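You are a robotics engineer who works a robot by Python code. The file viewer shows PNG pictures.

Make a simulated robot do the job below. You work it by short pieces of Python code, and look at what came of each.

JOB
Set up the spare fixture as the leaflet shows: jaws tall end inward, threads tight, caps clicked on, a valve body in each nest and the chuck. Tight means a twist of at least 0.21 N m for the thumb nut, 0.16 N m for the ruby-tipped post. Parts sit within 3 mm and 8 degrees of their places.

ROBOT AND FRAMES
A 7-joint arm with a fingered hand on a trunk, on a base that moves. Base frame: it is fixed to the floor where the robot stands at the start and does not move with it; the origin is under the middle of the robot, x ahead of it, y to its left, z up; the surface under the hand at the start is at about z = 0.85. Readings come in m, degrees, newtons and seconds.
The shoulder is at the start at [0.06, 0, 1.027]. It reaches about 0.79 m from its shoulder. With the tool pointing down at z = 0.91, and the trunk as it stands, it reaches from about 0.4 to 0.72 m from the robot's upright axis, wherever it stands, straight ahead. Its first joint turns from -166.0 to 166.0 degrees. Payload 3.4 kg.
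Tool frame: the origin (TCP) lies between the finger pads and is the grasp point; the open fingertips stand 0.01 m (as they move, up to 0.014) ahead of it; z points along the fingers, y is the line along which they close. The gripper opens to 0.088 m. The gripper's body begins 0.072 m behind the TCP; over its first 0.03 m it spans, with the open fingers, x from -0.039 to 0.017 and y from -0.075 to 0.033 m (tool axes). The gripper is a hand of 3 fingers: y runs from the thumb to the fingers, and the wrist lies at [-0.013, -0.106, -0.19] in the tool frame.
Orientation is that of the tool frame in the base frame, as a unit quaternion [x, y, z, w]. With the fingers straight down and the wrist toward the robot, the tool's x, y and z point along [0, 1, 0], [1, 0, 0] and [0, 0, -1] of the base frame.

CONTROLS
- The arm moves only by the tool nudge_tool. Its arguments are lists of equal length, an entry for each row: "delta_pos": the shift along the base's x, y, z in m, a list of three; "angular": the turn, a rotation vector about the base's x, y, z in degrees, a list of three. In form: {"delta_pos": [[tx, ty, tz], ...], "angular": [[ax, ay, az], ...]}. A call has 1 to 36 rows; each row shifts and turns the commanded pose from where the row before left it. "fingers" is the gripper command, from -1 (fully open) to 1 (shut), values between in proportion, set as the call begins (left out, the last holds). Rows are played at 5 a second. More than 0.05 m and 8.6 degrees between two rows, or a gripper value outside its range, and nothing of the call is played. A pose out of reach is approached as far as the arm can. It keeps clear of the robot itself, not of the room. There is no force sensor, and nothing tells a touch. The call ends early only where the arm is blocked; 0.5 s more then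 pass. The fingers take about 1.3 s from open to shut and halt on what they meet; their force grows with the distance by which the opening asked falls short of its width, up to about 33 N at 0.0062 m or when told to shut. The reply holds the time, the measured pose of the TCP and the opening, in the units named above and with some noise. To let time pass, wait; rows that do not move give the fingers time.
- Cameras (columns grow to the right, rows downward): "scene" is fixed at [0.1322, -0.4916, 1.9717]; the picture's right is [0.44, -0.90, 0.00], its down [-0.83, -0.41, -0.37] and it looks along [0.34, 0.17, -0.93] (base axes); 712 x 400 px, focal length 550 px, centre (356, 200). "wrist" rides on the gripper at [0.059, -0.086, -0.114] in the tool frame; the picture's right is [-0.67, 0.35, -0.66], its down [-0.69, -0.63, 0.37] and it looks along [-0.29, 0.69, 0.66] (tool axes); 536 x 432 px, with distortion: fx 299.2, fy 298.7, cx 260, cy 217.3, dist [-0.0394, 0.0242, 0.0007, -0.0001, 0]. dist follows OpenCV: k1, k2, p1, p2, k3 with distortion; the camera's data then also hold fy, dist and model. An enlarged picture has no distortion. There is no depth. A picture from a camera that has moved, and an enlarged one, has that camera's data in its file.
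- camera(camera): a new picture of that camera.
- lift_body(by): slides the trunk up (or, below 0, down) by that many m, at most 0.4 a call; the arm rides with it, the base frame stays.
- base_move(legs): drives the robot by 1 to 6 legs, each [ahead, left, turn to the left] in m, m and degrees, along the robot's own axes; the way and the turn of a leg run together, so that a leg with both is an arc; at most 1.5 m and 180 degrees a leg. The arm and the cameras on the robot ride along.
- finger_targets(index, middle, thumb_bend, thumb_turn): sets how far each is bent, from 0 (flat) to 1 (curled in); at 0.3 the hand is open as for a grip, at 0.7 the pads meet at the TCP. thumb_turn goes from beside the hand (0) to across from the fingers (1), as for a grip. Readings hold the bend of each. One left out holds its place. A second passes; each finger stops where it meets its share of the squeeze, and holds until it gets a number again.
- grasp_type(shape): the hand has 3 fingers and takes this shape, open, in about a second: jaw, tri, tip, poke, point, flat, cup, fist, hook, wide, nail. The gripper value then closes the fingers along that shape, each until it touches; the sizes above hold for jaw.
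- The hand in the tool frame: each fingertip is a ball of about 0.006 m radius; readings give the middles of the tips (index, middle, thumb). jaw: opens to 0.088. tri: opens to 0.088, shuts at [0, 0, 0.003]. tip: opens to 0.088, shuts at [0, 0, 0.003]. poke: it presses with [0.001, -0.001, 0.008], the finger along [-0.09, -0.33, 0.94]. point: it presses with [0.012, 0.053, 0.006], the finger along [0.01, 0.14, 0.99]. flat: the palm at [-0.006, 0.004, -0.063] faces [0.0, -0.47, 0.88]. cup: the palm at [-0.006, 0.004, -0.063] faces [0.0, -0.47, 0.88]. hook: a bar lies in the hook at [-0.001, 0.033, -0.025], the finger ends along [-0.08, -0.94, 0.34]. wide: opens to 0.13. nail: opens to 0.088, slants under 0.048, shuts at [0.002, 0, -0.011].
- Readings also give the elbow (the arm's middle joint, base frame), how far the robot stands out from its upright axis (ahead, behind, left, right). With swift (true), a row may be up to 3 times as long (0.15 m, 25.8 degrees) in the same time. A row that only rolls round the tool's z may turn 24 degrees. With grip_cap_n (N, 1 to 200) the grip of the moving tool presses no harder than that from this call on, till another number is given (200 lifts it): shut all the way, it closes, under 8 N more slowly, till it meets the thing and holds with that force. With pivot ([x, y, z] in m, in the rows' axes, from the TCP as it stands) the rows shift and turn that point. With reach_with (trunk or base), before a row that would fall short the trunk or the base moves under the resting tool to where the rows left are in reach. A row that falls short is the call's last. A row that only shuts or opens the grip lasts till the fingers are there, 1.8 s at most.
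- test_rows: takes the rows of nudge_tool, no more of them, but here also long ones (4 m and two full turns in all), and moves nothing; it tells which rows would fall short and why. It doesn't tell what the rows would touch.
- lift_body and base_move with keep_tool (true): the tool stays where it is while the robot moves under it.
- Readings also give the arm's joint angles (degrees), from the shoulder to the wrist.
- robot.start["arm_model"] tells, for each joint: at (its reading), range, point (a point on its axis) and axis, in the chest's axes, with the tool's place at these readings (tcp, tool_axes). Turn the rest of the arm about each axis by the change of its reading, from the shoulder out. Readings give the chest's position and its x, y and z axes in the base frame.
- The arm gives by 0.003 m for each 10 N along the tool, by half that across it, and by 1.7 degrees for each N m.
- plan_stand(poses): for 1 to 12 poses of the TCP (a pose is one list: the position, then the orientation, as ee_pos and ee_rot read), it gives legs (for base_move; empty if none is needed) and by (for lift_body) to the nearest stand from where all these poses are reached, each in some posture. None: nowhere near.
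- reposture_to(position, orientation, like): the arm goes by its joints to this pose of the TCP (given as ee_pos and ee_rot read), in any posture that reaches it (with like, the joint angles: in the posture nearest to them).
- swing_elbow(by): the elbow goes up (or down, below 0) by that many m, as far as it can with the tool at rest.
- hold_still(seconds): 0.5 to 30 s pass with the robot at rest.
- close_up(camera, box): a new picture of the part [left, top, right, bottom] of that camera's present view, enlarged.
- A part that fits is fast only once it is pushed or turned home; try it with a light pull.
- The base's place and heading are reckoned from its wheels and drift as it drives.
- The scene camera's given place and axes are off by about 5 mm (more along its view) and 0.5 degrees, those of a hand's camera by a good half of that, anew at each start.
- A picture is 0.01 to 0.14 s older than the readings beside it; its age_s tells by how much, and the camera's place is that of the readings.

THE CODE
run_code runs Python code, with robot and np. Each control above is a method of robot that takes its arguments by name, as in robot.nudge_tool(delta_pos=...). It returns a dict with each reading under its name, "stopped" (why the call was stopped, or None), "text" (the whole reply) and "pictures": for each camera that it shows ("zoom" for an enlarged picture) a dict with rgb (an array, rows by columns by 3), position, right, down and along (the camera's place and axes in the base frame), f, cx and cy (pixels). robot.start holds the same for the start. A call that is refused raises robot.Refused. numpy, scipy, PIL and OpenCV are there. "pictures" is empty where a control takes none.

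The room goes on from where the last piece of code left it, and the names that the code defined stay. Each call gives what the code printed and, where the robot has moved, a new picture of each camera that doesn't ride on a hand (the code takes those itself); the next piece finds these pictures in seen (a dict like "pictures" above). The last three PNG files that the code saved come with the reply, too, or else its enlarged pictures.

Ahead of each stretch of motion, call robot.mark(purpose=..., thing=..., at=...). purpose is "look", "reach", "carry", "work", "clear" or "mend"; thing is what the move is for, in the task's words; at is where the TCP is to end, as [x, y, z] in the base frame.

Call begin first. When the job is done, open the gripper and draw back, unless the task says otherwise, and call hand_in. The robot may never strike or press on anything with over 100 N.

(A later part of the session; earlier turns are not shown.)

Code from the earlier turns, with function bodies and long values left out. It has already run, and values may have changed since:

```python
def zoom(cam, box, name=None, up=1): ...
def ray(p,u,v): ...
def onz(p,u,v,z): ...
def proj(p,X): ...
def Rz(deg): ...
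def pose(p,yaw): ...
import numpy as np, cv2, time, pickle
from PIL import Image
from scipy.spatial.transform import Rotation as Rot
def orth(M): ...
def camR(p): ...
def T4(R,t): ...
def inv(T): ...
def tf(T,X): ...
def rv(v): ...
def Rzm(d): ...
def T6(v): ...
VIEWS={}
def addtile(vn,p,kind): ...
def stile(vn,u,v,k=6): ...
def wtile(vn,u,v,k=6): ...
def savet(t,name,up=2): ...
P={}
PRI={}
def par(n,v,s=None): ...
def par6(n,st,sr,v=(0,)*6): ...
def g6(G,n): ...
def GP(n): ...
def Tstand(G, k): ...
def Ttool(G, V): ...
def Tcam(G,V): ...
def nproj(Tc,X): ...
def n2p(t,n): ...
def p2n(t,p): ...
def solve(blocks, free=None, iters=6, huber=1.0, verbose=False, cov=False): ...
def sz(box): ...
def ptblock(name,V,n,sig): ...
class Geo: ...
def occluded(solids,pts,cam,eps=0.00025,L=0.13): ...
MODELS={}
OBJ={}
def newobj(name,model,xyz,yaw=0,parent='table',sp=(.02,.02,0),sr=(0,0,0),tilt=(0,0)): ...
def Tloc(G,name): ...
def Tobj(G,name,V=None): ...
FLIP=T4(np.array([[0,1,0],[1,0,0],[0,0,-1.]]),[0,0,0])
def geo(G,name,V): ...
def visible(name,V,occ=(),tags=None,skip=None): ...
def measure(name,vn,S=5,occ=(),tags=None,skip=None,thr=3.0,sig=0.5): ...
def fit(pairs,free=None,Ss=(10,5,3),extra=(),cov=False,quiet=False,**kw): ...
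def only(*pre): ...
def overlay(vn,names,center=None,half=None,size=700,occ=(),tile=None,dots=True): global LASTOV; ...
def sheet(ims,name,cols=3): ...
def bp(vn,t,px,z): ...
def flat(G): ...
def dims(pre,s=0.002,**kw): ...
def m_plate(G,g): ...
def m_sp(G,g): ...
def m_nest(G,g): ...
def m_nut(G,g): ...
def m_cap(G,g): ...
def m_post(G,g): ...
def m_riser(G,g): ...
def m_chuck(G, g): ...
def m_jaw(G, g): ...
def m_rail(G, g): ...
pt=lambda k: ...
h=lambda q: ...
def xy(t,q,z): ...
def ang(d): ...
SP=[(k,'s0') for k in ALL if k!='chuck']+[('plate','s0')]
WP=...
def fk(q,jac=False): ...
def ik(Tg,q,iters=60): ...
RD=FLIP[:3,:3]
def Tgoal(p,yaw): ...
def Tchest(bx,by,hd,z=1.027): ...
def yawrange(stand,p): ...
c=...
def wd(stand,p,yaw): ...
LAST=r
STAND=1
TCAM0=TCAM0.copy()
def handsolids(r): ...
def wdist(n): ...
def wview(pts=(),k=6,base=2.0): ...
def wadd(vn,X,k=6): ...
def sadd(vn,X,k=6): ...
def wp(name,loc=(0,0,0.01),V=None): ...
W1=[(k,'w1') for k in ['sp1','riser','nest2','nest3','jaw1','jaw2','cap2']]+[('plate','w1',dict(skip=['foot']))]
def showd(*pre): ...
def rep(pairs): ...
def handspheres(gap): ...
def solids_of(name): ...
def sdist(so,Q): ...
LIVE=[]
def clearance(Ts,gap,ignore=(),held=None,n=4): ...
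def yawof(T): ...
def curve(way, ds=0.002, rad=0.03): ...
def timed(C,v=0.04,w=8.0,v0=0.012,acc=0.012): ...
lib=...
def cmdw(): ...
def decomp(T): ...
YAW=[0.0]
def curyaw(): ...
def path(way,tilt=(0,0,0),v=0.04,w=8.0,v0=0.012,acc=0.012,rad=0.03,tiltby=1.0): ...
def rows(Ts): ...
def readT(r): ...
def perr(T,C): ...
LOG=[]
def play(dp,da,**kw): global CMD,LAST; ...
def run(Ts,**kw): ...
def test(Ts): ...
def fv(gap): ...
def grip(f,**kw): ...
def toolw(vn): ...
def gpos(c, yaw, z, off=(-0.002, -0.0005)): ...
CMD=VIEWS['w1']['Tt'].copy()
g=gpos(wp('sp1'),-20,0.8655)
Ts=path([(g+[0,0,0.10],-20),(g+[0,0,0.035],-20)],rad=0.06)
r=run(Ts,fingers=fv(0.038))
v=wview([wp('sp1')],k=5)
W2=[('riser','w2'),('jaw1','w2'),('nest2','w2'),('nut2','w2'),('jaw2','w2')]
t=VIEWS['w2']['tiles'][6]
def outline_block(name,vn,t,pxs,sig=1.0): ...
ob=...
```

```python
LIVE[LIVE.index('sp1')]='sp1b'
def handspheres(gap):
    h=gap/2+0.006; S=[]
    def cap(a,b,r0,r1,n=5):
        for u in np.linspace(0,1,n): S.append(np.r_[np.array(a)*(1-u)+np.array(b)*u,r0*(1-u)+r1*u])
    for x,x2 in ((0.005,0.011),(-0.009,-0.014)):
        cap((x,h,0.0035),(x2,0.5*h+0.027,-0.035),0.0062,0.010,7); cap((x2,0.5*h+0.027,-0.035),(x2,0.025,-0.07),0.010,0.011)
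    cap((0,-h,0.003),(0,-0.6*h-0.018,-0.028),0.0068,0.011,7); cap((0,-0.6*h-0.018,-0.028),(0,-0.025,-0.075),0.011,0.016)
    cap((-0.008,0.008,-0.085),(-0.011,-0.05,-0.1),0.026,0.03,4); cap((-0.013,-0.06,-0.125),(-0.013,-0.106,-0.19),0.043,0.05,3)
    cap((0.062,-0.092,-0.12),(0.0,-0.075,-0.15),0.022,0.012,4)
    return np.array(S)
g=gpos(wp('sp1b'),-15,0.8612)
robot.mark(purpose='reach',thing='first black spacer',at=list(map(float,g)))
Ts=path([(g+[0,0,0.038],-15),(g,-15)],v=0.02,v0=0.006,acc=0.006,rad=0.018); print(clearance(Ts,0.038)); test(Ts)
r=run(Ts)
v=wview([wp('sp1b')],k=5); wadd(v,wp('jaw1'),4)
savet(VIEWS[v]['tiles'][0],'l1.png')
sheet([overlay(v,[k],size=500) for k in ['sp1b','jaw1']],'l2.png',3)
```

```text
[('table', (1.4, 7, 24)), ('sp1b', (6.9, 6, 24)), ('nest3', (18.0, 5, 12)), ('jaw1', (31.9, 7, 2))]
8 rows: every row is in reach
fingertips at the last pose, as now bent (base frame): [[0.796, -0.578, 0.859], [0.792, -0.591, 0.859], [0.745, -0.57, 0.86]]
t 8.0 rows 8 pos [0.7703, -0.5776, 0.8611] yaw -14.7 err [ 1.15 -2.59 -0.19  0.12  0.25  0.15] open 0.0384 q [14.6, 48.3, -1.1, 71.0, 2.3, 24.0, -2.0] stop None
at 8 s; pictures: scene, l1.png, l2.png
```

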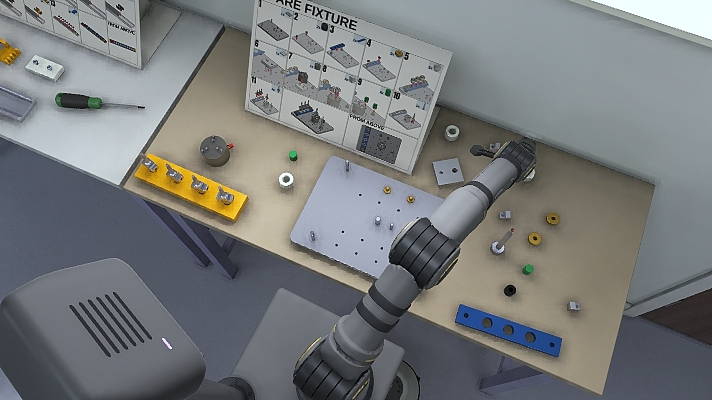

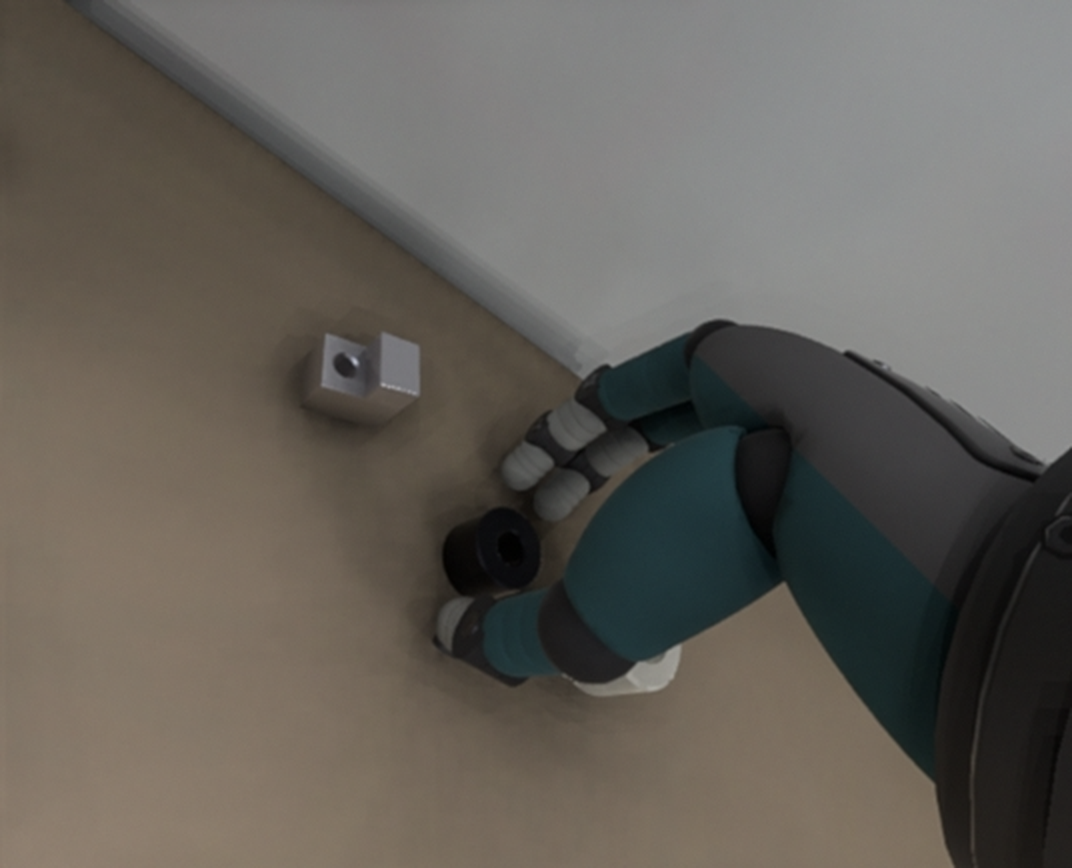

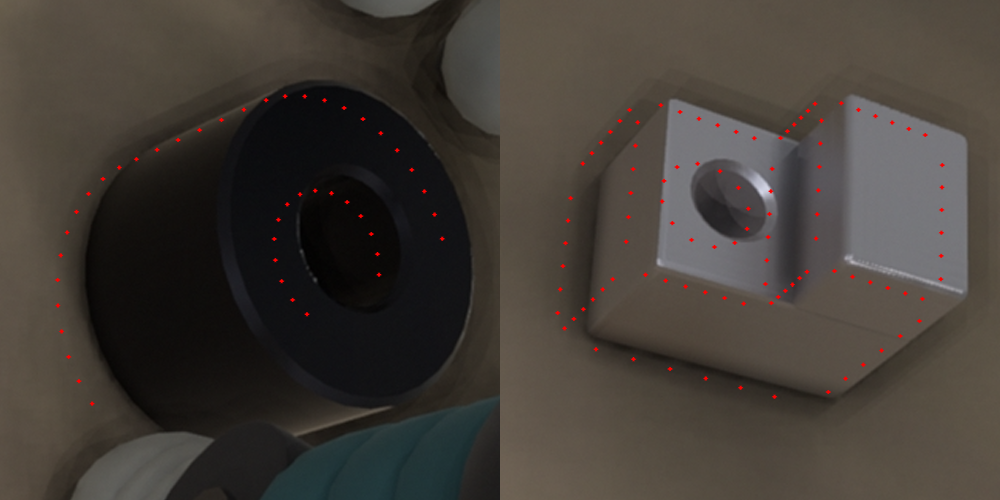

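```python
def handsolids(r):
    ft=np.array(r['fingertips']); so=[]
    for k in (0,1):
        a=ft[k]; b=np.array([a[0]+0.003*(1-2*k),0.5*a[1]+0.03,-0.03]); c=np.array([b[0],0.035,-0.065])
        so+=[('s',a,b,0.0078),('s',b,c,0.010)]
    a=ft[2]; b=np.array([-0.002,0.6*a[1]-0.022,-0.028]); c=np.array([-0.006,-0.025,-0.075])
    so+=[('s',a,b,0.0078),('s',b,c,0.011)]
    return so
def loosen(vn,st=0.0012,sr=0.12):
    for i in range(6): PRI[f'V{vn}.{i}']=(0,st if i<3 else sr)
for vn in VIEWS:
    if vn[0]=='w':
        loosen(vn)
        if 'read' in VIEWS[vn]: VIEWS[vn]['hand']=handsolids(VIEWS[vn]['read'])
W3=[('sp1b','w3',dict(skip=['hole'])),('jaw1','w3')]
fit(W3,only('Vw3'),Ss=(25,12,6,3)); print(g6(GP,'Vw3'))
print('true-cmd',perr(toolw('w3'),cmdw()),'true-read',perr(toolw('w3'),Tstand(GP,1)@readT(LAST)))
print('spacer in tool',tf(inv(toolw('w3')),wp('sp1b',(0,0,0.0075))))
def handmask(vn):
    V=VIEWS[vn]; t=V['tiles'][0]; im=cv2.resize(t['img'],None,fx=2,fy=2); u,w=np.meshgrid(np.arange(0,536,4),np.arange(0,434,4)); n=p2n(t,np.stack([u.ravel(),w.ravel()],1)+.5)
    Tc=TCAM0@T6(g6(GP,'H')); X=tf(Tc,np.c_[n,np.ones(len(n))]*0.2); o=occluded(V['hand'],X,Tc[:3,3],L=0.19)
    for a,b in zip(u.ravel()[o],w.ravel()[o]): cv2.circle(im,(int(a*2),int(b*2)),1,(255,0,0),-1)
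    for p in n2p(t,nproj(Tc,np.array(V['read']['fingertips']))): cv2.circle(im,(int(p[0]*2),int(p[1]*2)),3,(0,255,0),-1)
    return im
r=grip(1,grip_cap_n=15)
v=wview([wp('sp1b')],k=5); loosen(v); wadd(v,wp('jaw1'),4)
sheet([handmask('w3'),handmask(v)],'l1.png',2)
savet(VIEWS[v]['tiles'][1],'l2.png')
```

```text
('sp1b', 'w3') n 46 / 50 med|r| 0.69 px inl 0.76
('jaw1', 'w3') n 88 / 102 med|r| 0.57 px inl 0.78
[ 0.0013 -0.0027 -0.0005 -0.01    0.043   0.1182]
true-cmd [ 0.484  -1.1672  1.0302  0.0735  0.1833 -0.0077] true-read [-0.6596  1.4288  1.2212 -0.0442 -0.0711 -0.161 ]
spacer in tool [-0.001  -0.0013  0.0047]
t 9.6 rows 1 pos [0.7703, -0.5775, 0.8612] yaw -14.7 err [ 1.15 -2.49 -0.09  0.03  0.19  0.15] open 0.0156 q [14.6, 48.3, -1.1, 71.0, 2.3, 23.9, -2.0] stop None
tips [[0.0045, 0.0126, 0.0028], [-0.0087, 0.0111, 0.0039], [0.0004, -0.0163, 0.0028]] bend [0.63, 0.66, 0.61, 1.0]
at 10 s; pictures: scene, l2.png
```

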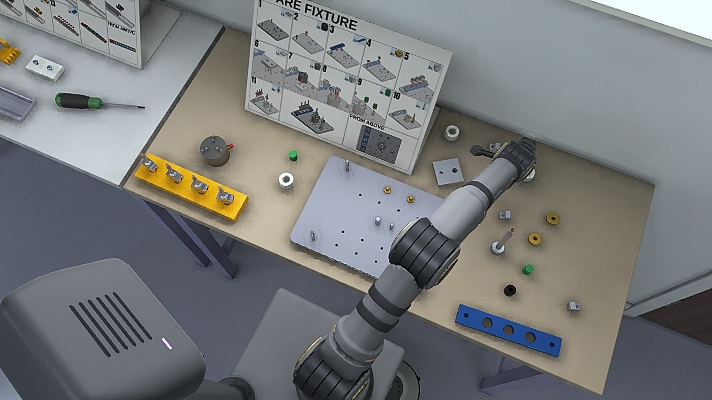

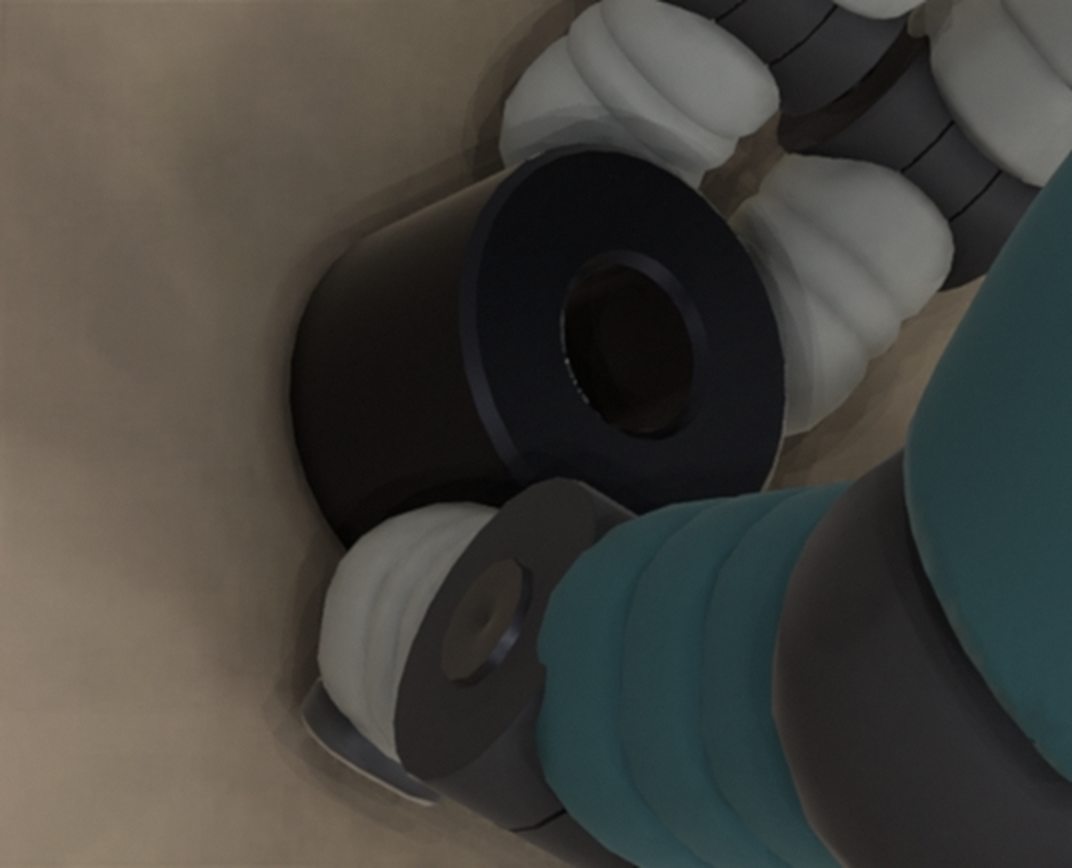

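```python
newobj('sp1c','sp',[*wp('sp1b')[:2],0])
for i in range(6): P[f'Vw4.{i}']=P[f'Vw3.{i}']
W4=[('sp1c','w4',dict(skip=['hole'])),('jaw1','w4')]
fit(W4,only('Vw4','sp1c'),Ss=(20,10,5,3),quiet=True)
W2.append(('sp1b','w2',dict(skip=['hole'])))
BUN=SP+WP+W1+W2+W3+W4
for vn in VIEWS:
    if vn[0]=='w': loosen(vn,0.0004,0.05)
t=time.time()
fit(BUN,Ss=(3,2),quiet=True); print(time.time()-t); rep(W2+W3+W4)
showd('pl','sp','ne','nu','ja'); print(P['tz'],g6(GP,'S'),g6(GP,'H'),g6(GP,'B1'))
def vrep(vs):
    for vn in vs:
        V=VIEWS[vn]; S=Tstand(GP,V['stand']); print(vn,'V',np.round(g6(GP,'V'+vn)*[1e3,1e3,1e3,1,1,1],2),'true-cmd',np.round(perr(toolw(vn),S@V['cmd']),2),'cam-cmd',np.round(perr(V['Tt'],V['cmd']),2),'read-cmd',np.round(perr(readT(V['read']),V['cmd']),2))
VIEWS['w1']['cmd']=VIEWS['w1']['Tt'].copy()
vrep(['w1','w2','w3','w4'])
print('spacer in tool',tf(inv(toolw('w4')),wp('sp1c',(0,0,0.0075))), wp('sp1b'),wp('sp1c'))
Image.fromarray(handmask('w4')).save('l1.png')
sheet([overlay('w4',['sp1c'],size=500),overlay('w3',['sp1b'],size=500)],'l2.png')
```

```text
12.216017723083496
[('riser', 'w2', 60, 0.17), ('jaw1', 'w2', 94, 0.22), ('nest2', 'w2', 70, 0.22), ('nut2', 'w2', 70, 0.4), ('jaw2', 'w2', 63, 0.31), ('sp1b', 'w2', 20, 0.12), ('sp1b', 'w3', 34, 0.35), ('jaw1', 'w3', 86, 0.3), ('sp1c', 'w4', 24, 0.22), ('jaw1', 'w4', 85, 0.25)]
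pl {'h': 17.38, 'a': 109.58, 'b': 149.62, 'x1': 45.16, 'x2': -47.76, 'x3': -79.78, 'y0': 50.14, 'dy': 44.99, 'hr': 3.04, 'sx': 87.77, 'sy': 100.17, 'sr': 3.78, 'sh': 44.22, 'pby': -9.86, 'psy': -40.85, 'px': 0.09, 'pbr': 5.43, 'psr': 3.41, 'ph': 27.91, 'qx': -19.69, 'qy': -111.81, 'qr': 3.0, 'qh': 8.7, 'nx': 77.95, 'ny1': 0.19, 'ny2': -54.73, 'nr': 3.79, 'nh': 16.05, 'nb': 4.5}
sp {'r': 10.92, 'h': 14.97, 'hr': 4.39}
ne {'r': 15.46, 'h': 28.94, 'z0': 10.85, 'sr': 9.6, 'hr': 7.2, 'ch': 0.56}
nu {'r': 13.68, 'h': 13.79, 'z0': 4.96, 'sr': 10.0, 'hr': 4.84}
ja {'a': 10.49, 'b': 7.3, 'h1': 12.48, 'h2': 20.32, 'xs': -0.21, 'hx': 4.87, 'hr': 3.45}
0.8494747554157068 [ 0.0011  0.0016 -0.0042 -0.0223  0.4201  0.0298] [-0.0001  0.0035 -0.0022  0.0175 -0.0052  0.3995] [ 0.0016  0.0009 -0.0001  0.0192  0.0464 -0.1837]
w1 V [-0.36  0.41 -0.29  0.02 -0.02 -0.04] true-cmd [ 0.41 -0.36  0.29 -0.02  0.02  0.04] cam-cmd [0. 0. 0. 0. 0. 0.] read-cmd [ 0.62  0.45 -0.18 -0.04  0.01  0.07]
w2 V [ 0.18  0.32  0.29 -0.01 -0.01  0.05] true-cmd [ 2.06 -1.93  0.89 -0.04  0.01  0.01] cam-cmd [ 1.7  -1.99  1.19 -0.02  0.02  0.06] read-cmd [ 0.25 -0.88  1.24 -0.09 -0.04  0.06]
w3 V [ 0.04 -0.51  0.01 -0.    0.01  0.01] true-cmd [ 2.33 -2.93  0.54  0.05  0.2   0.1 ] cam-cmd [ 2.82 -3.09  0.56  0.03  0.2   0.11] read-cmd [ 1.15 -2.59 -0.19  0.12  0.25  0.15]
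w4 V [ 0.05 -0.31  0.07 -0.01  0.01 -0.  ] true-cmd [ 2.47 -2.9   0.53  0.03  0.17  0.11] cam-cmd [ 2.77 -3.01  0.6   0.02  0.18  0.11] read-cmd [ 1.15 -2.49 -0.09  0.03  0.19  0.15]
spacer in tool [-0.0025 -0.0016  0.0045] [ 0.768  -0.58    0.8595] [ 0.7704 -0.5797  0.8595]
at 10 s; pictures: l1.png, l2.png
```

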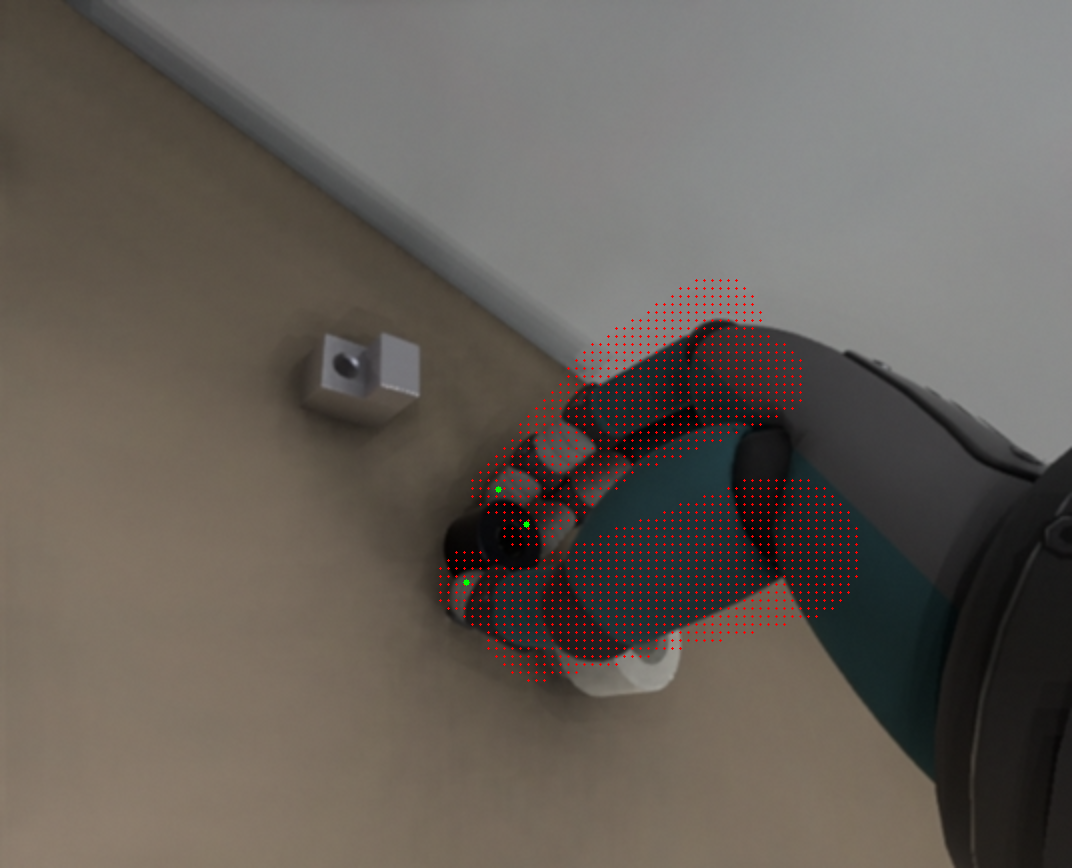

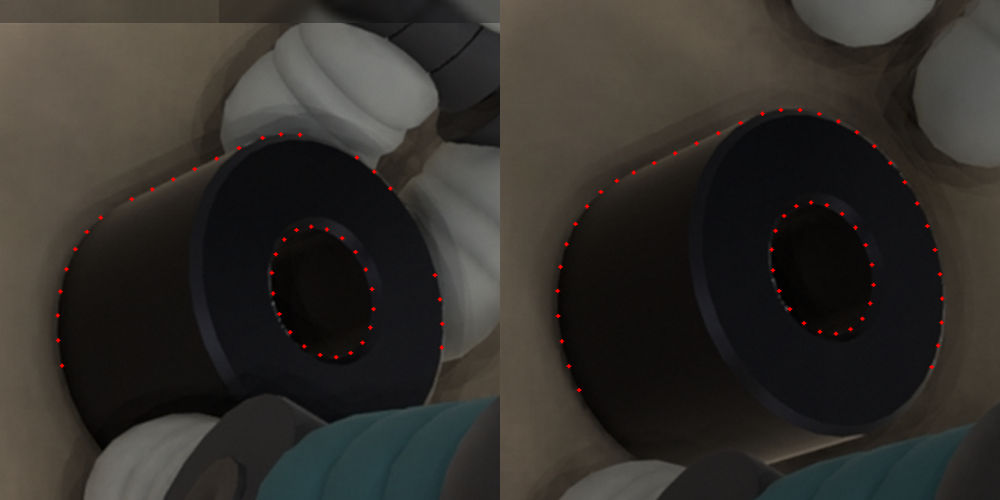

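```python
def handsolids(r):
    ft=np.array(r['fingertips']); so=[]
    for k in (0,1):
        a=ft[k]; b=np.array([a[0]+0.001*(1-2*k),0.5*a[1]+0.03,-0.026]); c=np.array([b[0],0.03,-0.065])
        so+=[('s',a+[0,.001,0],b,0.0066),('s',b,c,0.009)]
    a=ft[2]; b=a+[-0.001,-0.010,-0.012]; c=np.array([-0.003,0.5*a[1]-0.028,-0.038]); d=np.array([-0.008,-0.012,-0.07])
    so+=[('s',a+[0,-.001,0],b,0.0066),('s',b,c,0.0085),('s',c,d,0.015),('s',d,(-0.012,-0.05,-0.11),0.025),('s',d,(0,0.02,-0.075),0.02)]
    return so
for vn in VIEWS:
    if 'read' in VIEWS[vn]: VIEWS[vn]['hand']=handsolids(VIEWS[vn]['read'])
def T2v(T):
    y=np.degrees(np.arctan2(T[1,0],T[0,0])); t=np.degrees(cv2.Rodrigues(T[:3,:3]@Rzm(-y))[0].ravel()); return T[:3,3],y,t[:2]
def hold(new,old,vn,sp=(.001,.001,.0005),sr=(1.5,1.5,0)):
    p,y,t=T2v(inv(toolw(vn)@FLIP)@Tobj(GP,old,VIEWS[vn])); newobj(new,OBJ[old]['model'],p,y,'tool',sp,sr,t); print(new,g6(GP,new)*[1e3,1e3,1e3,1,1,1])
def toolfor(name,Tt): return Tt@inv(Tloc(GP,name))@inv(FLIP)     # tool pose that puts the held thing at Tt
def over(name,c,yaw):
    # TCP position (tool upright at yaw) that puts the held thing's origin at c
    return np.array(c)-Rzm(yaw)@g6(GP,name)[:3]
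def PL(x,y,z=0): return wp('plate',(x,y,P['pl.h']+z))
hold('h1','sp1c','w4'); LIVE.remove('sp1b')
def heldsph(name,pts): return np.array([np.r_[tf(FLIP@Tloc(GP,name),p[:3]),p[3]] for p in pts])
top=PL(P['pl.sx'],P['pl.sy'],P['pl.sh']); g=over('h1',top+[0,0,0.008],-15); p0=cmdw()[:3,3]
robot.mark(purpose='carry',thing='first black spacer',at=list(map(float,g-[0,0,0.052])))
Ts=path([(np.r_[p0[:2],0.93],-15),([0.60,-0.43,0.955],-15),(g+[0,0,0.022],-15),(g,-15)],v=0.035,v0=0.008,acc=0.009,rad=0.05)
print(clearance(Ts[2:],0.02,held=heldsph('h1',[(0,0,.0075,.012)]))); test(Ts)
r=run(Ts)
v=wview([top+[0,0,0.005]],k=4.5); loosen(v,.0004,.05)
for q in [(.045,.05),(.045,.005),(.078,0),(0,-.01)]: wadd(v,PL(*q),5)
wadd(v,PL(P['pl.sx'],P['pl.sy'],.015),5); wadd(v,wp('cap1'),5)
Image.fromarray(handmask(v)).save('l1.png')
sheet([overlay(v,['plate','h1'],size=900,center=top,half=0.045)],'l2.png')
```

```text
h1 [ -1.5783  -2.5276 -12.0036   0.0068  -0.1985  14.9289]
[('plate', (4.3, 14, 47)), ('nest3', (26.3, 0, 47)), ('wall', (40.7, 0, 6)), ('jaw1', (42.5, 0, 0))]
17 rows: every row is in reach
fingertips at the last pose, as now bent (base frame): [[0.605, -0.254, 0.929], [0.6, -0.267, 0.929], [0.575, -0.251, 0.929]]
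t 13.6 rows 17 pos [0.5907, -0.2548, 0.9316] yaw -14.7 err [ 0.41 -0.72  0.42  0.04  0.21  0.11] open 0.013 q [-32.7, 12.1, -1.3, 113.1, -45.8, 36.8, 79.6] stop None
at 14 s; pictures: scene, l1.png, l2.png
```

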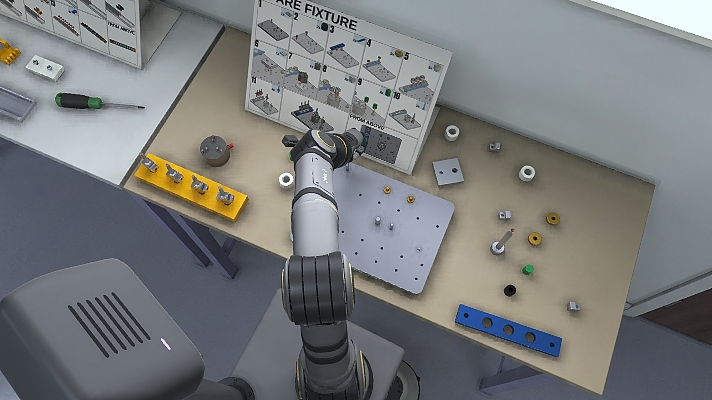

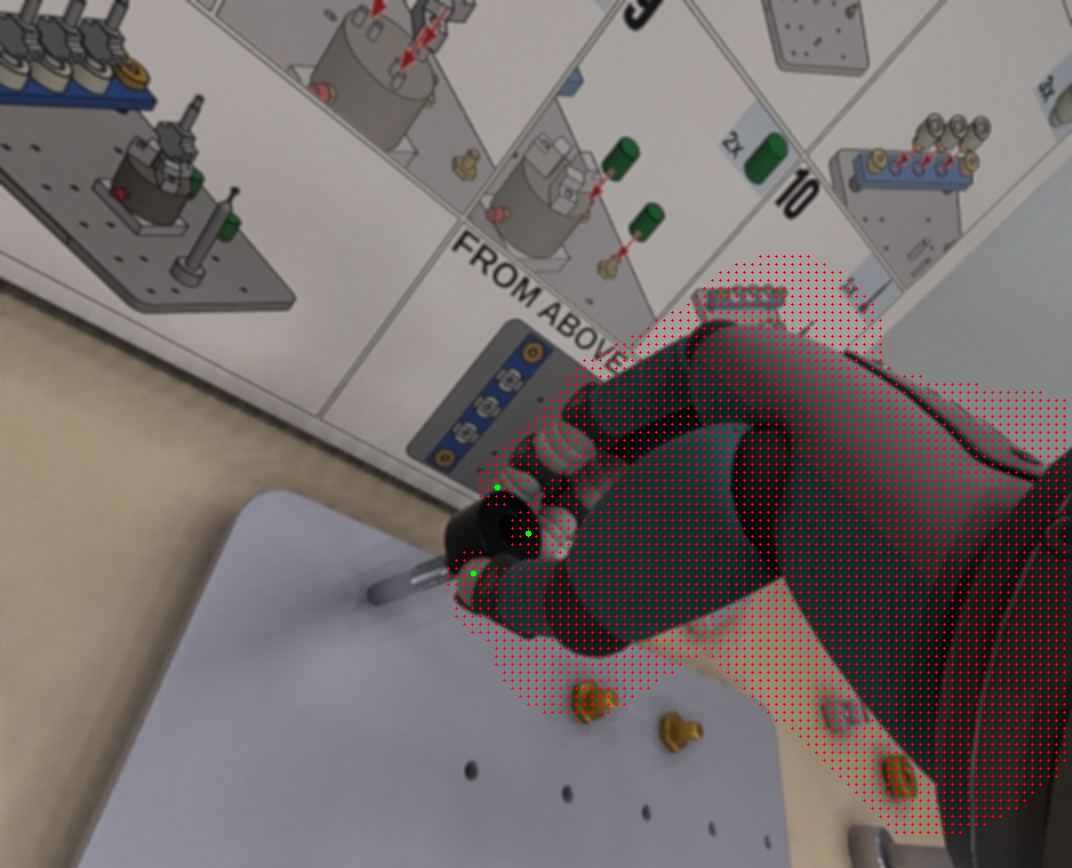

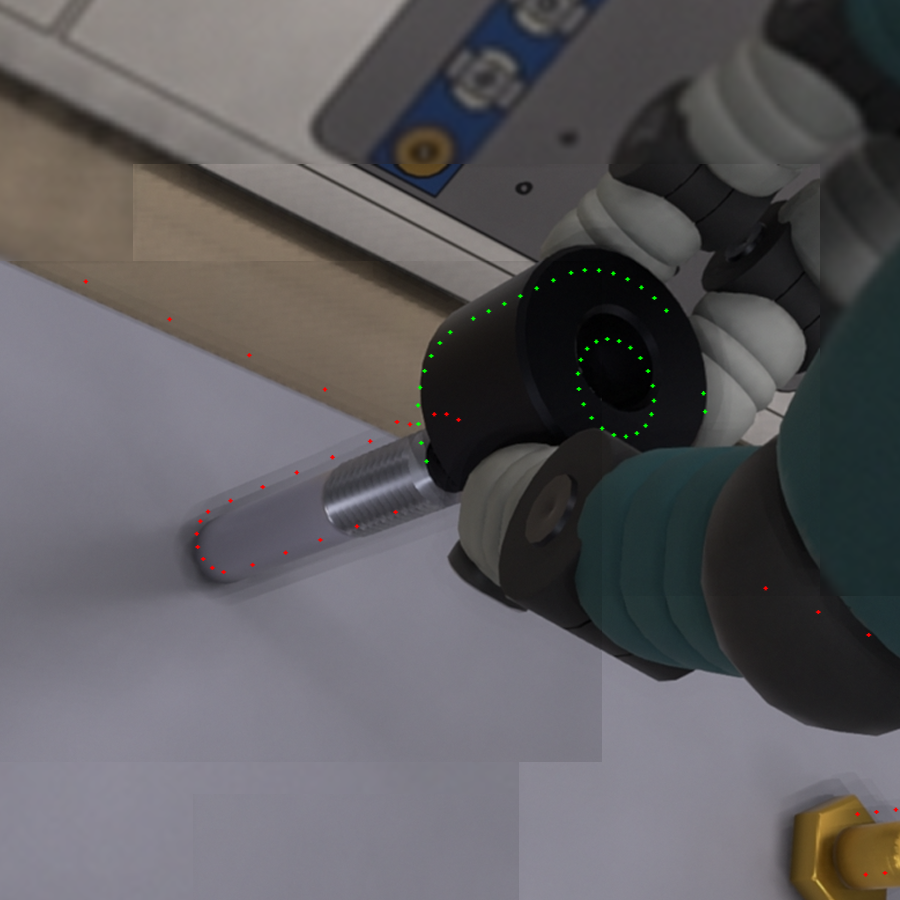

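```python
from matplotlib.path import Path as MPath
_t=VIEWS['w5']['tiles'][0]
PALM=MPath(p2n(_t,np.array([(695,315),(730,312),(850,342),(1040,462),(1100,430),(1100,900),(938,900),(930,785),(845,695),(783,588),(640,650),(600,662),(560,640),(560,570),(615,468),(690,415),(685,340)])/2))
def handsolids(r):
    ft=np.array(r['fingertips']); so=[]
    for k in (0,1):
        a=ft[k]; b=np.array([a[0]+0.001*(1-2*k),0.5*a[1]+0.03,-0.026]); c=np.array([b[0],0.03,-0.055])
        so+=[('s',a+[0,.001,0],b,0.0066),('s',b,c,0.009)]
    a=ft[2]; b=a+[-0.001,-0.010,-0.012]; c=np.array([-0.001,0.5*a[1]-0.022,-0.038])
    so+=[('s',a+[0,-.001,0],b,0.0066),('s',b,c,0.0085)]
    return so
for vn in VIEWS:
    if 'read' in VIEWS[vn]: VIEWS[vn]['hand']=handsolids(VIEWS[vn]['read'])
_visible=visible
def visible(name,V,occ=(),tags=None,skip=None):
    Pw,tw,v,Tc=_visible(name,V,occ,tags,skip)
    if V['kind']=='wrist': v=v&~PALM.contains_points(nproj(Tc,Pw))
    return Pw,tw,v,Tc
wadd('w5',PL(.045,-.085),5); wadd('w5',PL(.105,.145),4)
PLo=dict(skip=['foot'])
loosen('w5',.001,.1)
W5=[('plate','w5',dict(skip=['foot'],occ=['h1']))]
fit(W5,only('Vw5'),Ss=(25,12,6,3)); print(g6(GP,'Vw5'))
for i,s in enumerate([.004,.004,.001,3,3]): PRI[f'h1.{i}']=(P[f'h1.{i}'],s)
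fit([('h1','w5',dict(skip=['hole']))],only('h1'),Ss=(30,15,6,3)); print(g6(GP,'h1')*[1e3,1e3,1e3,1,1,1])
loosen('w5',.0004,.05)
BUN+=W5
fit(BUN,Ss=(3,2),quiet=True); rep(W5)
showd('pl','sp'); print(P['tz'],g6(GP,'S'),g6(GP,'H'),g6(GP,'B1')); vrep(['w1','w2','w3','w4','w5'])
c=fit([('h1','w5',dict(skip=['hole']))],only('h1'),Ss=(6,3,2),cov=True); print(g6(GP,'h1')*[1e3,1e3,1e3,1,1,1],c)
top=PL(P['pl.sx'],P['pl.sy'],P['pl.sh'])
print('spacer bottom - stud top',(wp('h1',(0,0,0),VIEWS['w5'])-top)*1000)
sheet([overlay('w5',['plate','h1'],size=900,center=top,half=0.035)],'l2.png')
print(VIEWS['w5']['read'])
```

```text
Traceback (most recent call last):
  File "code27", line 2, in <module>
    from matplotlib.path import Path as MPath
ModuleNotFoundError: No module named 'matplotlib'
at 14 s; pictures: none, as the robot has not moved
```

```python
_t=VIEWS['w5']['tiles'][0]
PALM=(p2n(_t,np.array([(695,315),(730,312),(850,342),(1040,462),(1100,430),(1100,900),(938,900),(930,785),(845,695),(783,588),(640,650),(600,662),(560,640),(560,570),(615,468),(690,415),(685,340)])/2)*1000).astype(np.float32)
def handsolids(r):
    ft=np.array(r['fingertips']); so=[]
    for k in (0,1):
        a=ft[k]; b=np.array([a[0]+0.001*(1-2*k),0.5*a[1]+0.03,-0.026]); c=np.array([b[0],0.03,-0.055])
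        so+=[('s',a+[0,.001,0],b,0.0066),('s',b,c,0.009)]
    a=ft[2]; b=a+[-0.001,-0.010,-0.012]; c=np.array([-0.001,0.5*a[1]-0.022,-0.038])
    so+=[('s',a+[0,-.001,0],b,0.0066),('s',b,c,0.0085)]
    return so
for vn in VIEWS:
    if 'read' in VIEWS[vn]: VIEWS[vn]['hand']=handsolids(VIEWS[vn]['read'])
_visible=visible
def visible(name,V,occ=(),tags=None,skip=None):
    Pw,tw,v,Tc=_visible(name,V,occ,tags,skip)
    if V['kind']=='wrist': v=v&np.array([cv2.pointPolygonTest(PALM,(float(a),float(b)),False)<0 for a,b in nproj(Tc,Pw)*1000])
    return Pw,tw,v,Tc
wadd('w5',PL(.045,-.085),5); wadd('w5',PL(.105,.145),4)
loosen('w5',.001,.1)
W5=[('plate','w5',dict(skip=['foot'],occ=['h1']))]
fit(W5,only('Vw5'),Ss=(25,12,6,3)); print(g6(GP,'Vw5'))
for i,s in enumerate([.004,.004,.001,3,3]): PRI[f'h1.{i}']=(P[f'h1.{i}'],s)
fit([('h1','w5',dict(skip=['hole']))],only('h1'),Ss=(30,15,6,3)); print(g6(GP,'h1')*[1e3,1e3,1e3,1,1,1])
loosen('w5',.0004,.05)
BUN+=W5
fit(BUN,Ss=(3,2),quiet=True); rep(W5)
showd('pl','sp'); print(P['tz'],g6(GP,'S'),g6(GP,'H'),g6(GP,'B1')); vrep(['w1','w2','w3','w4','w5'])
c=fit([('h1','w5',dict(skip=['hole']))],only('h1'),Ss=(6,3,2),cov=True); print(g6(GP,'h1')*[1e3,1e3,1e3,1,1,1],c)
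top=PL(P['pl.sx'],P['pl.sy'],P['pl.sh'])
print('spacer bottom - stud top',(wp('h1',(0,0,0),VIEWS['w5'])-top)*1000)
sheet([overlay('w5',['plate','h1'],size=900,center=top,half=0.035)],'l2.png')
print(VIEWS['w5']['read'])
```

```text
('plate', 'w5') n 131 / 134 med|r| 0.26 px inl 0.75
[ 0.0002  0.0019  0.0004 -0.1084 -0.0884 -0.0324]
('h1', 'w5') n 26 / 26 med|r| 0.21 px inl 0.88
[  0.1049  -1.7205 -11.7146  -2.0334   1.2779  14.9289]
[('plate', 'w5', 127, 0.2)]
pl {'h': 17.41, 'a': 109.76, 'b': 149.87, 'x1': 45.21, 'x2': -47.84, 'x3': -79.92, 'y0': 50.15, 'dy': 45.05, 'hr': 3.05, 'sx': 87.99, 'sy': 100.26, 'sr': 3.71, 'sh': 44.28, 'pby': -9.92, 'psy': -40.96, 'px': 0.07, 'pbr': 5.44, 'psr': 3.41, 'ph': 27.96, 'qx': -19.72, 'qy': -112.01, 'qr': 3.01, 'qh': 8.69, 'nx': 78.06, 'ny1': 0.14, 'ny2': -54.86, 'nr': 3.8, 'nh': 16.17, 'nb': 4.5}
sp {'r': 10.89, 'h': 15.1, 'hr': 4.4}
0.849212904068924 [ 0.0012  0.0016 -0.0057 -0.021   0.3498 -0.1773] [-0.0013  0.0039 -0.0038  0.1728 -0.0692  0.2456] [ 0.0036  0.0009 -0.0003  0.0108  0.0423 -0.1827]
w1 V [-0.5   0.22 -0.54  0.03 -0.01 -0.03] true-cmd [ 0.21 -0.5   0.54 -0.01  0.03  0.03] cam-cmd [0. 0. 0. 0. 0. 0.] read-cmd [ 0.62  0.45 -0.18 -0.04  0.01  0.07]
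w2 V [ 0.02  0.06  0.34 -0.01  0.01  0.05] true-cmd [ 1.76 -2.    0.84 -0.02  0.    0.01] cam-cmd [ 1.7  -1.99  1.19 -0.02  0.02  0.06] read-cmd [ 0.25 -0.88  1.24 -0.09 -0.04  0.06]
w3 V [ 0.25 -0.54  0.04 -0.    0.01  0.01] true-cmd [ 2.35 -2.72  0.51  0.05  0.2   0.1 ] cam-cmd [ 2.82 -3.09  0.56  0.03  0.2   0.11] read-cmd [ 1.15 -2.59 -0.19  0.12  0.25  0.15]
w4 V [ 0.25 -0.3   0.14 -0.    0.01 -0.  ] true-cmd [ 2.53 -2.7   0.46  0.03  0.17  0.11] cam-cmd [ 2.77 -3.01  0.6   0.02  0.18  0.11] read-cmd [ 1.15 -2.49 -0.09  0.03  0.19  0.15]
w5 V [-0.08  0.46  0.19 -0.02 -0.03 -0.03] true-cmd [ 0.98 -1.22  0.78  0.02  0.21 -0.  ] cam-cmd [ 0.56 -1.02  0.96  0.06  0.22 -0.03] read-cmd [ 0.41 -0.72  0.42  0.04  0.21  0.11]
('h1', 'w5') n 20 / 29 med|r| 0.57 px inl 0.70
[  0.6331  -1.2673 -11.3514  -0.9774  -3.6861  14.9289] {'h1.0': np.float64(0.0004536351138829983), 'h1.1': np.float64(0.00021706500096456467), 'h1.2': np.float64(0.0004631864353654205), 'h1.3': np.float64(0.9137375058740804), 'h1.4': np.float64(1.4640856225161756)}
spacer bottom - stud top [ 5.8553 -2.0955  9.4353]
{'ee_pos': [0.5907, -0.2548, 0.9316], 'ee_rot': [0.792, 0.611, -0.001, -0.001], 'opening': 0.013, 'fingertips': [[0.005, 0.0132, 0.0033], [-0.0095, 0.0081, 0.0023], [0.0, -0.0134, 0.0023]], 'joint angles': [-32.7, 12.1, -1.3, 113.1, -45.8, 36.8, 79.6], 'bend': [0.63, 0.68, 0.63, 1.0]}
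at 14 s; pictures: l2.png
```

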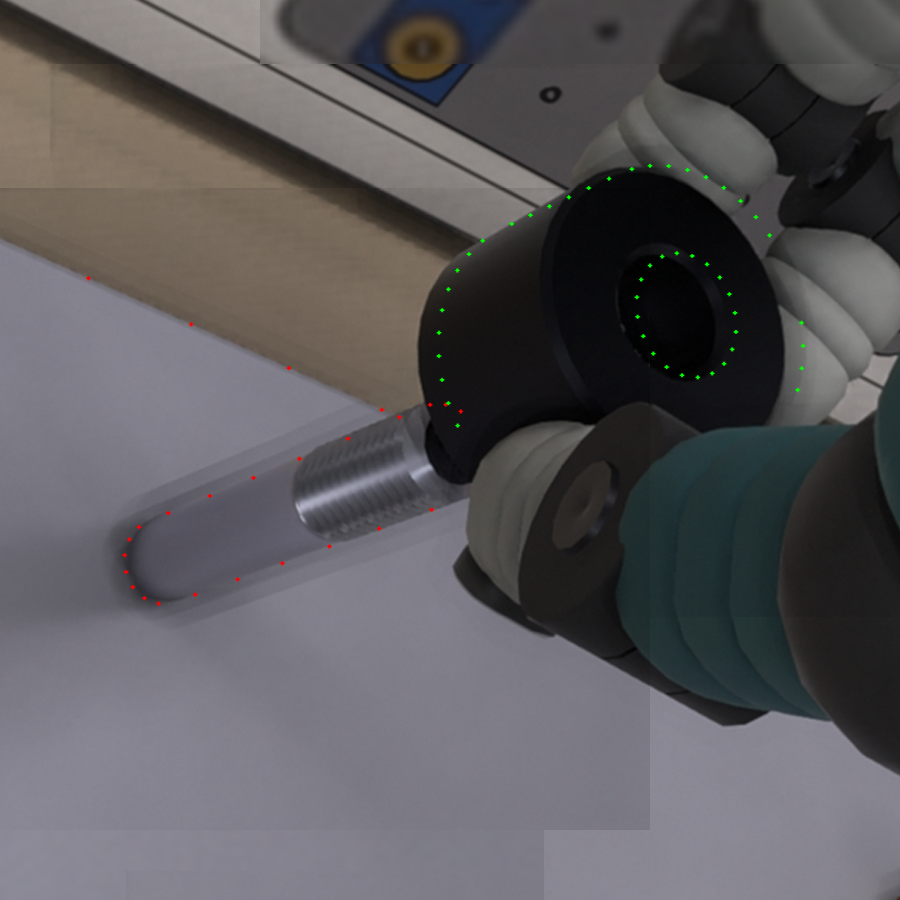

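```python
t=VIEWS['w2']['tiles'][6]; ft=np.array(VIEWS['w2']['read']['fingertips'])
def tipblock(t,ft,px,sig=4.0):
    def b(G): return ((n2p(t,nproj(TCAM0@T6(g6(G,'H')),ft))-px)/sig).ravel()
    return b
tb=tipblock(t,ft[:2],np.array([(588,452),(752,612)])/2); print(tb(GP)*4, 'px; mm per px',160/t['f'])
def m_sp(G,g):
    D=lambda k:G('sp.'+k); g.cyl(0,0,D('r'),0.0003,D('h'),n=80,ch=0.0005,ns=10); g.circ(0,0,D('h')-0.0005,D('hr'),n=20,tag='hole')
MODELS['sp']=m_sp
hold('h1','sp1c','w4',sp=(.004,.004,.0007),sr=(2,2,0))
c=fit([('h1','w5',dict(skip=['hole']))],only('h1'),Ss=(35,20,10,5,3,2),cov=True); print(g6(GP,'h1')*[1e3,1e3,1e3,1,1,1],c)
print('spacer bottom - stud top',(wp('h1',(0,0,0),VIEWS['w5'])-top)*1000)
sheet([overlay('w5',['plate','h1'],size=900,center=top,half=0.035)],'l2.png')
```

```text
[-12.6109 -21.5677  -6.0526 -27.4609] px; mm per px 0.10804970286331712
h1 [ -2.9962  -1.2914 -12.0847   0.0121  -0.1945  14.9282]
('h1', 'w5') n 64 / 64 med|r| 0.27 px inl 0.95
[ -2.0994  -0.0435 -10.6423  -2.9115  -0.2055  14.9282] {'h1.0': np.float64(0.00023719767387898213), 'h1.1': np.float64(0.00011261256055802269), 'h1.2': np.float64(0.0001967022731821459), 'h1.3': np.float64(0.4739087999345308), 'h1.4': np.float64(0.861088548692569)}
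spacer bottom - stud top [ 3.5352 -0.2064 10.1531]
at 14 s; pictures: l2.png
```

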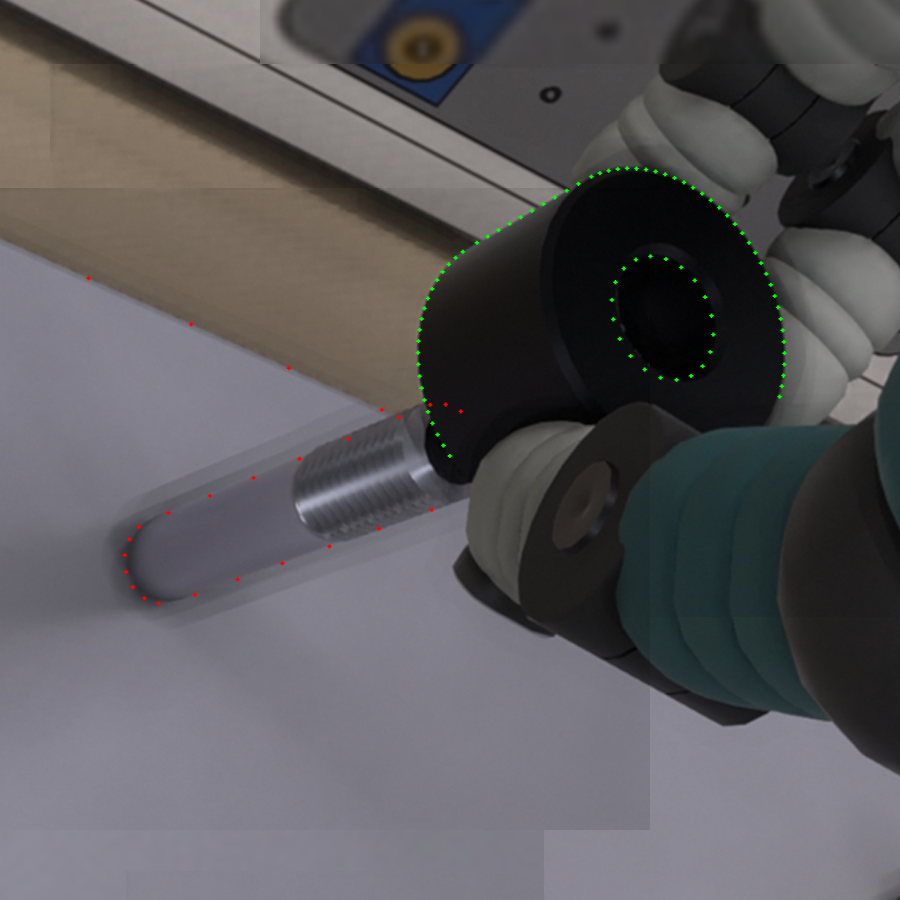

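```python
def m_sp(G,g):
    D=lambda k:G('sp.'+k); g.cyl(0,0,D('r'),0.0003,D('h'),n=80,ch=0.0005,ns=10); g.circ(0,0,D('h'),D('hr'),n=20,tag='hole')
MODELS['sp']=m_sp
EXTRA=[tipblock(t,ft[:2],np.array([(588,452),(752,612)])/2,3.0)]
def bundle(free=None,Ss=(3,2),pairs=None):
    return fit(pairs or BUN,free,Ss=Ss,quiet=True,extra=EXTRA)
def keepcam(names,f):
    # keep held things fixed relative to the camera while the mount estimate changes
    A=TCAM0@T6(g6(GP,'H')); f(); B=TCAM0@T6(g6(GP,'H'))
    for n in names:
        p,y,t=T2v(inv(FLIP)@B@inv(A)@FLIP@Tloc(GP,n)); new=np.r_[p,t,y]
        for i in range(6):
            k=f'{n}.{i}'; PRI[k]=(PRI[k][0]+new[i]-P[k],PRI[k][1]); P[k]=new[i]
keepcam(['h1'],bundle); print(P['tz'],g6(GP,'H'),EXTRA[0](GP)); vrep(['w1','w2','w3','w4','w5']); showd('sp')
c=fit([('h1','w5',dict(skip=['hole']))],only('h1'),Ss=(5,3,2),cov=True); print(g6(GP,'h1')*[1e3,1e3,1e3,1,1,1])
top=PL(P['pl.sx'],P['pl.sy'],P['pl.sh'])
print('spacer bottom - stud top',(wp('h1',(0,0,0),VIEWS['w5'])-top)*1000)
def lerpT(A,B,u):
    return T4(rv(cv2.Rodrigues(B[:3,:3]@A[:3,:3].T)[0].ravel()*u)@A[:3,:3],A[:3,3]*(1-u)+B[:3,3]*u)
ERR=[np.zeros(3),np.eye(3)]
def seterr(vn):
    T=toolw(vn); C=Tstand(GP,STAND)@VIEWS[vn]['cmd']; ERR[0]=T[:3,3]-C[:3,3]; ERR[1]=T[:3,:3]@C[:3,:3].T
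def tocmd(T): return T4(ERR[1].T@T[:3,:3],T[:3,3]-ERR[0])
def place_pose(name,vn,c,yaw=None,level=1.0):
    # commanded tool pose that puts the held thing's origin at c, upright, at yaw
    To=Tobj(GP,name,VIEWS[vn]); p,y,t=T2v(To)
    return tocmd(toolfor(name,T4(rv(np.radians([t[0],t[1],0])*(1-level))@Rzm(y if yaw is None else yaw),c)))
def line(A,B,n): return [lerpT(A,B,(i+1)/n) for i in range(n)]
seterr('w5'); Tg=place_pose('h1','w5',top+[0,0,0.003]); print(perr(Tg,cmdw()))
r=run(line(cmdw(),Tg,2))
def look_plate(c,extra=(),k=4.5,n=4):
    v=wview([c],k=k); loosen(v,.0006,.06); Tc=Tcam(GP,VIEWS[v]); t0=VIEWS[v]['tiles'][0]
    for X in extra: wadd(v,X,5)
    return v
v=look_plate(top,[PL(P['pl.sx'],P['pl.sy'],.012),PL(.045,.035),PL(.045,-.05),PL(.105,.145)])
fit([('plate',v,dict(skip=['foot'],occ=['h1']))],only('V'+v),Ss=(12,6,3,2))
c=fit([('h1',v,dict(skip=['hole']))],only('h1'),Ss=(10,5,3,2),cov=True); print(g6(GP,'h1')*[1e3,1e3,1e3,1,1,1])
print('spacer bottom - stud top',(wp('h1',(0,0,0),VIEWS[v])-top)*1000,T2v(Tobj(GP,'h1',VIEWS[v]))[2]); vrep([v])
sheet([overlay(v,['plate','h1'],size=900,center=top,half=0.035)],'l2.png')
```

```text
0.8492963908603988 [-0.0023  0.0013 -0.0039  0.179  -0.0408  0.2742] [-1.4221  0.2713  0.7068 -1.857 ]
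w1 V [-0.79  0.51 -0.58  0.02 -0.03 -0.03] true-cmd [ 0.51 -0.79  0.58 -0.03  0.02  0.03] cam-cmd [0. 0. 0. 0. 0. 0.] read-cmd [ 0.62  0.45 -0.18 -0.04  0.01  0.07]
w2 V [ 0.12 -0.2   0.37 -0.02  0.    0.05] true-cmd [ 1.55 -1.82  0.82 -0.03  0.    0.01] cam-cmd [ 1.7  -1.99  1.19 -0.02  0.02  0.06] read-cmd [ 0.25 -0.88  1.24 -0.09 -0.04  0.06]
w3 V [ 0.2  -0.55  0.04 -0.    0.02  0.02] true-cmd [ 2.33 -2.76  0.51  0.05  0.2   0.09] cam-cmd [ 2.82 -3.09  0.56  0.03  0.2   0.11] read-cmd [ 1.15 -2.59 -0.19  0.12  0.25  0.15]
w4 V [ 0.21 -0.31  0.12 -0.    0.01 -0.  ] true-cmd [ 2.51 -2.74  0.47  0.04  0.18  0.11] cam-cmd [ 2.77 -3.01  0.6   0.02  0.18  0.11] read-cmd [ 1.15 -2.49 -0.09  0.03  0.19  0.15]
w5 V [ 0.1   0.37  0.24 -0.02 -0.03 -0.03] true-cmd [ 0.94 -1.03  0.72  0.02  0.21 -0.  ] cam-cmd [ 0.56 -1.02  0.96  0.06  0.22 -0.03] read-cmd [ 0.41 -0.72  0.42  0.04  0.21  0.11]
sp {'r': 10.91, 'h': 15.55, 'hr': 4.45}
('h1', 'w5') n 68 / 73 med|r| 0.21 px inl 0.94
[ -0.0377   1.9646 -11.6511  -2.543    0.5985  14.8891]
spacer bottom - stud top [ 4.121  -0.8532  8.8431]
[-4.4162  0.3914 -5.943   2.2814 -1.452  -0.02  ]
t 14.8 rows 2 pos [0.5863, -0.2552, 0.9257] yaw -14.6 err [ 0.43 -1.49  0.47 -0.05  0.3   0.21] open 0.0126 q [-33.2, 10.8, -2.1, 116.7, -48.8, 32.9, 84.3] stop None
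('plate', 'w6') n 125 / 132 med|r| 0.21 px inl 0.88
('h1', 'w6') n 69 / 72 med|r| 0.27 px inl 0.96
[  0.0613   2.5534 -11.8634  -0.4631   0.5529  14.8891]
spacer bottom - stud top [-0.0161  0.0508  2.4503] [ 2.0256 -0.5558]
w6 V [-0.69 -0.85  0.1  -0.01  0.01  0.09] true-cmd [ 0.68 -1.54  0.36  0.05  0.23  0.11] cam-cmd [ 1.68 -1.09  0.5   0.04  0.24  0.2 ] read-cmd [ 0.43 -1.49  0.47 -0.05  0.3   0.21]
at 15 s; pictures: scene, l2.png
```

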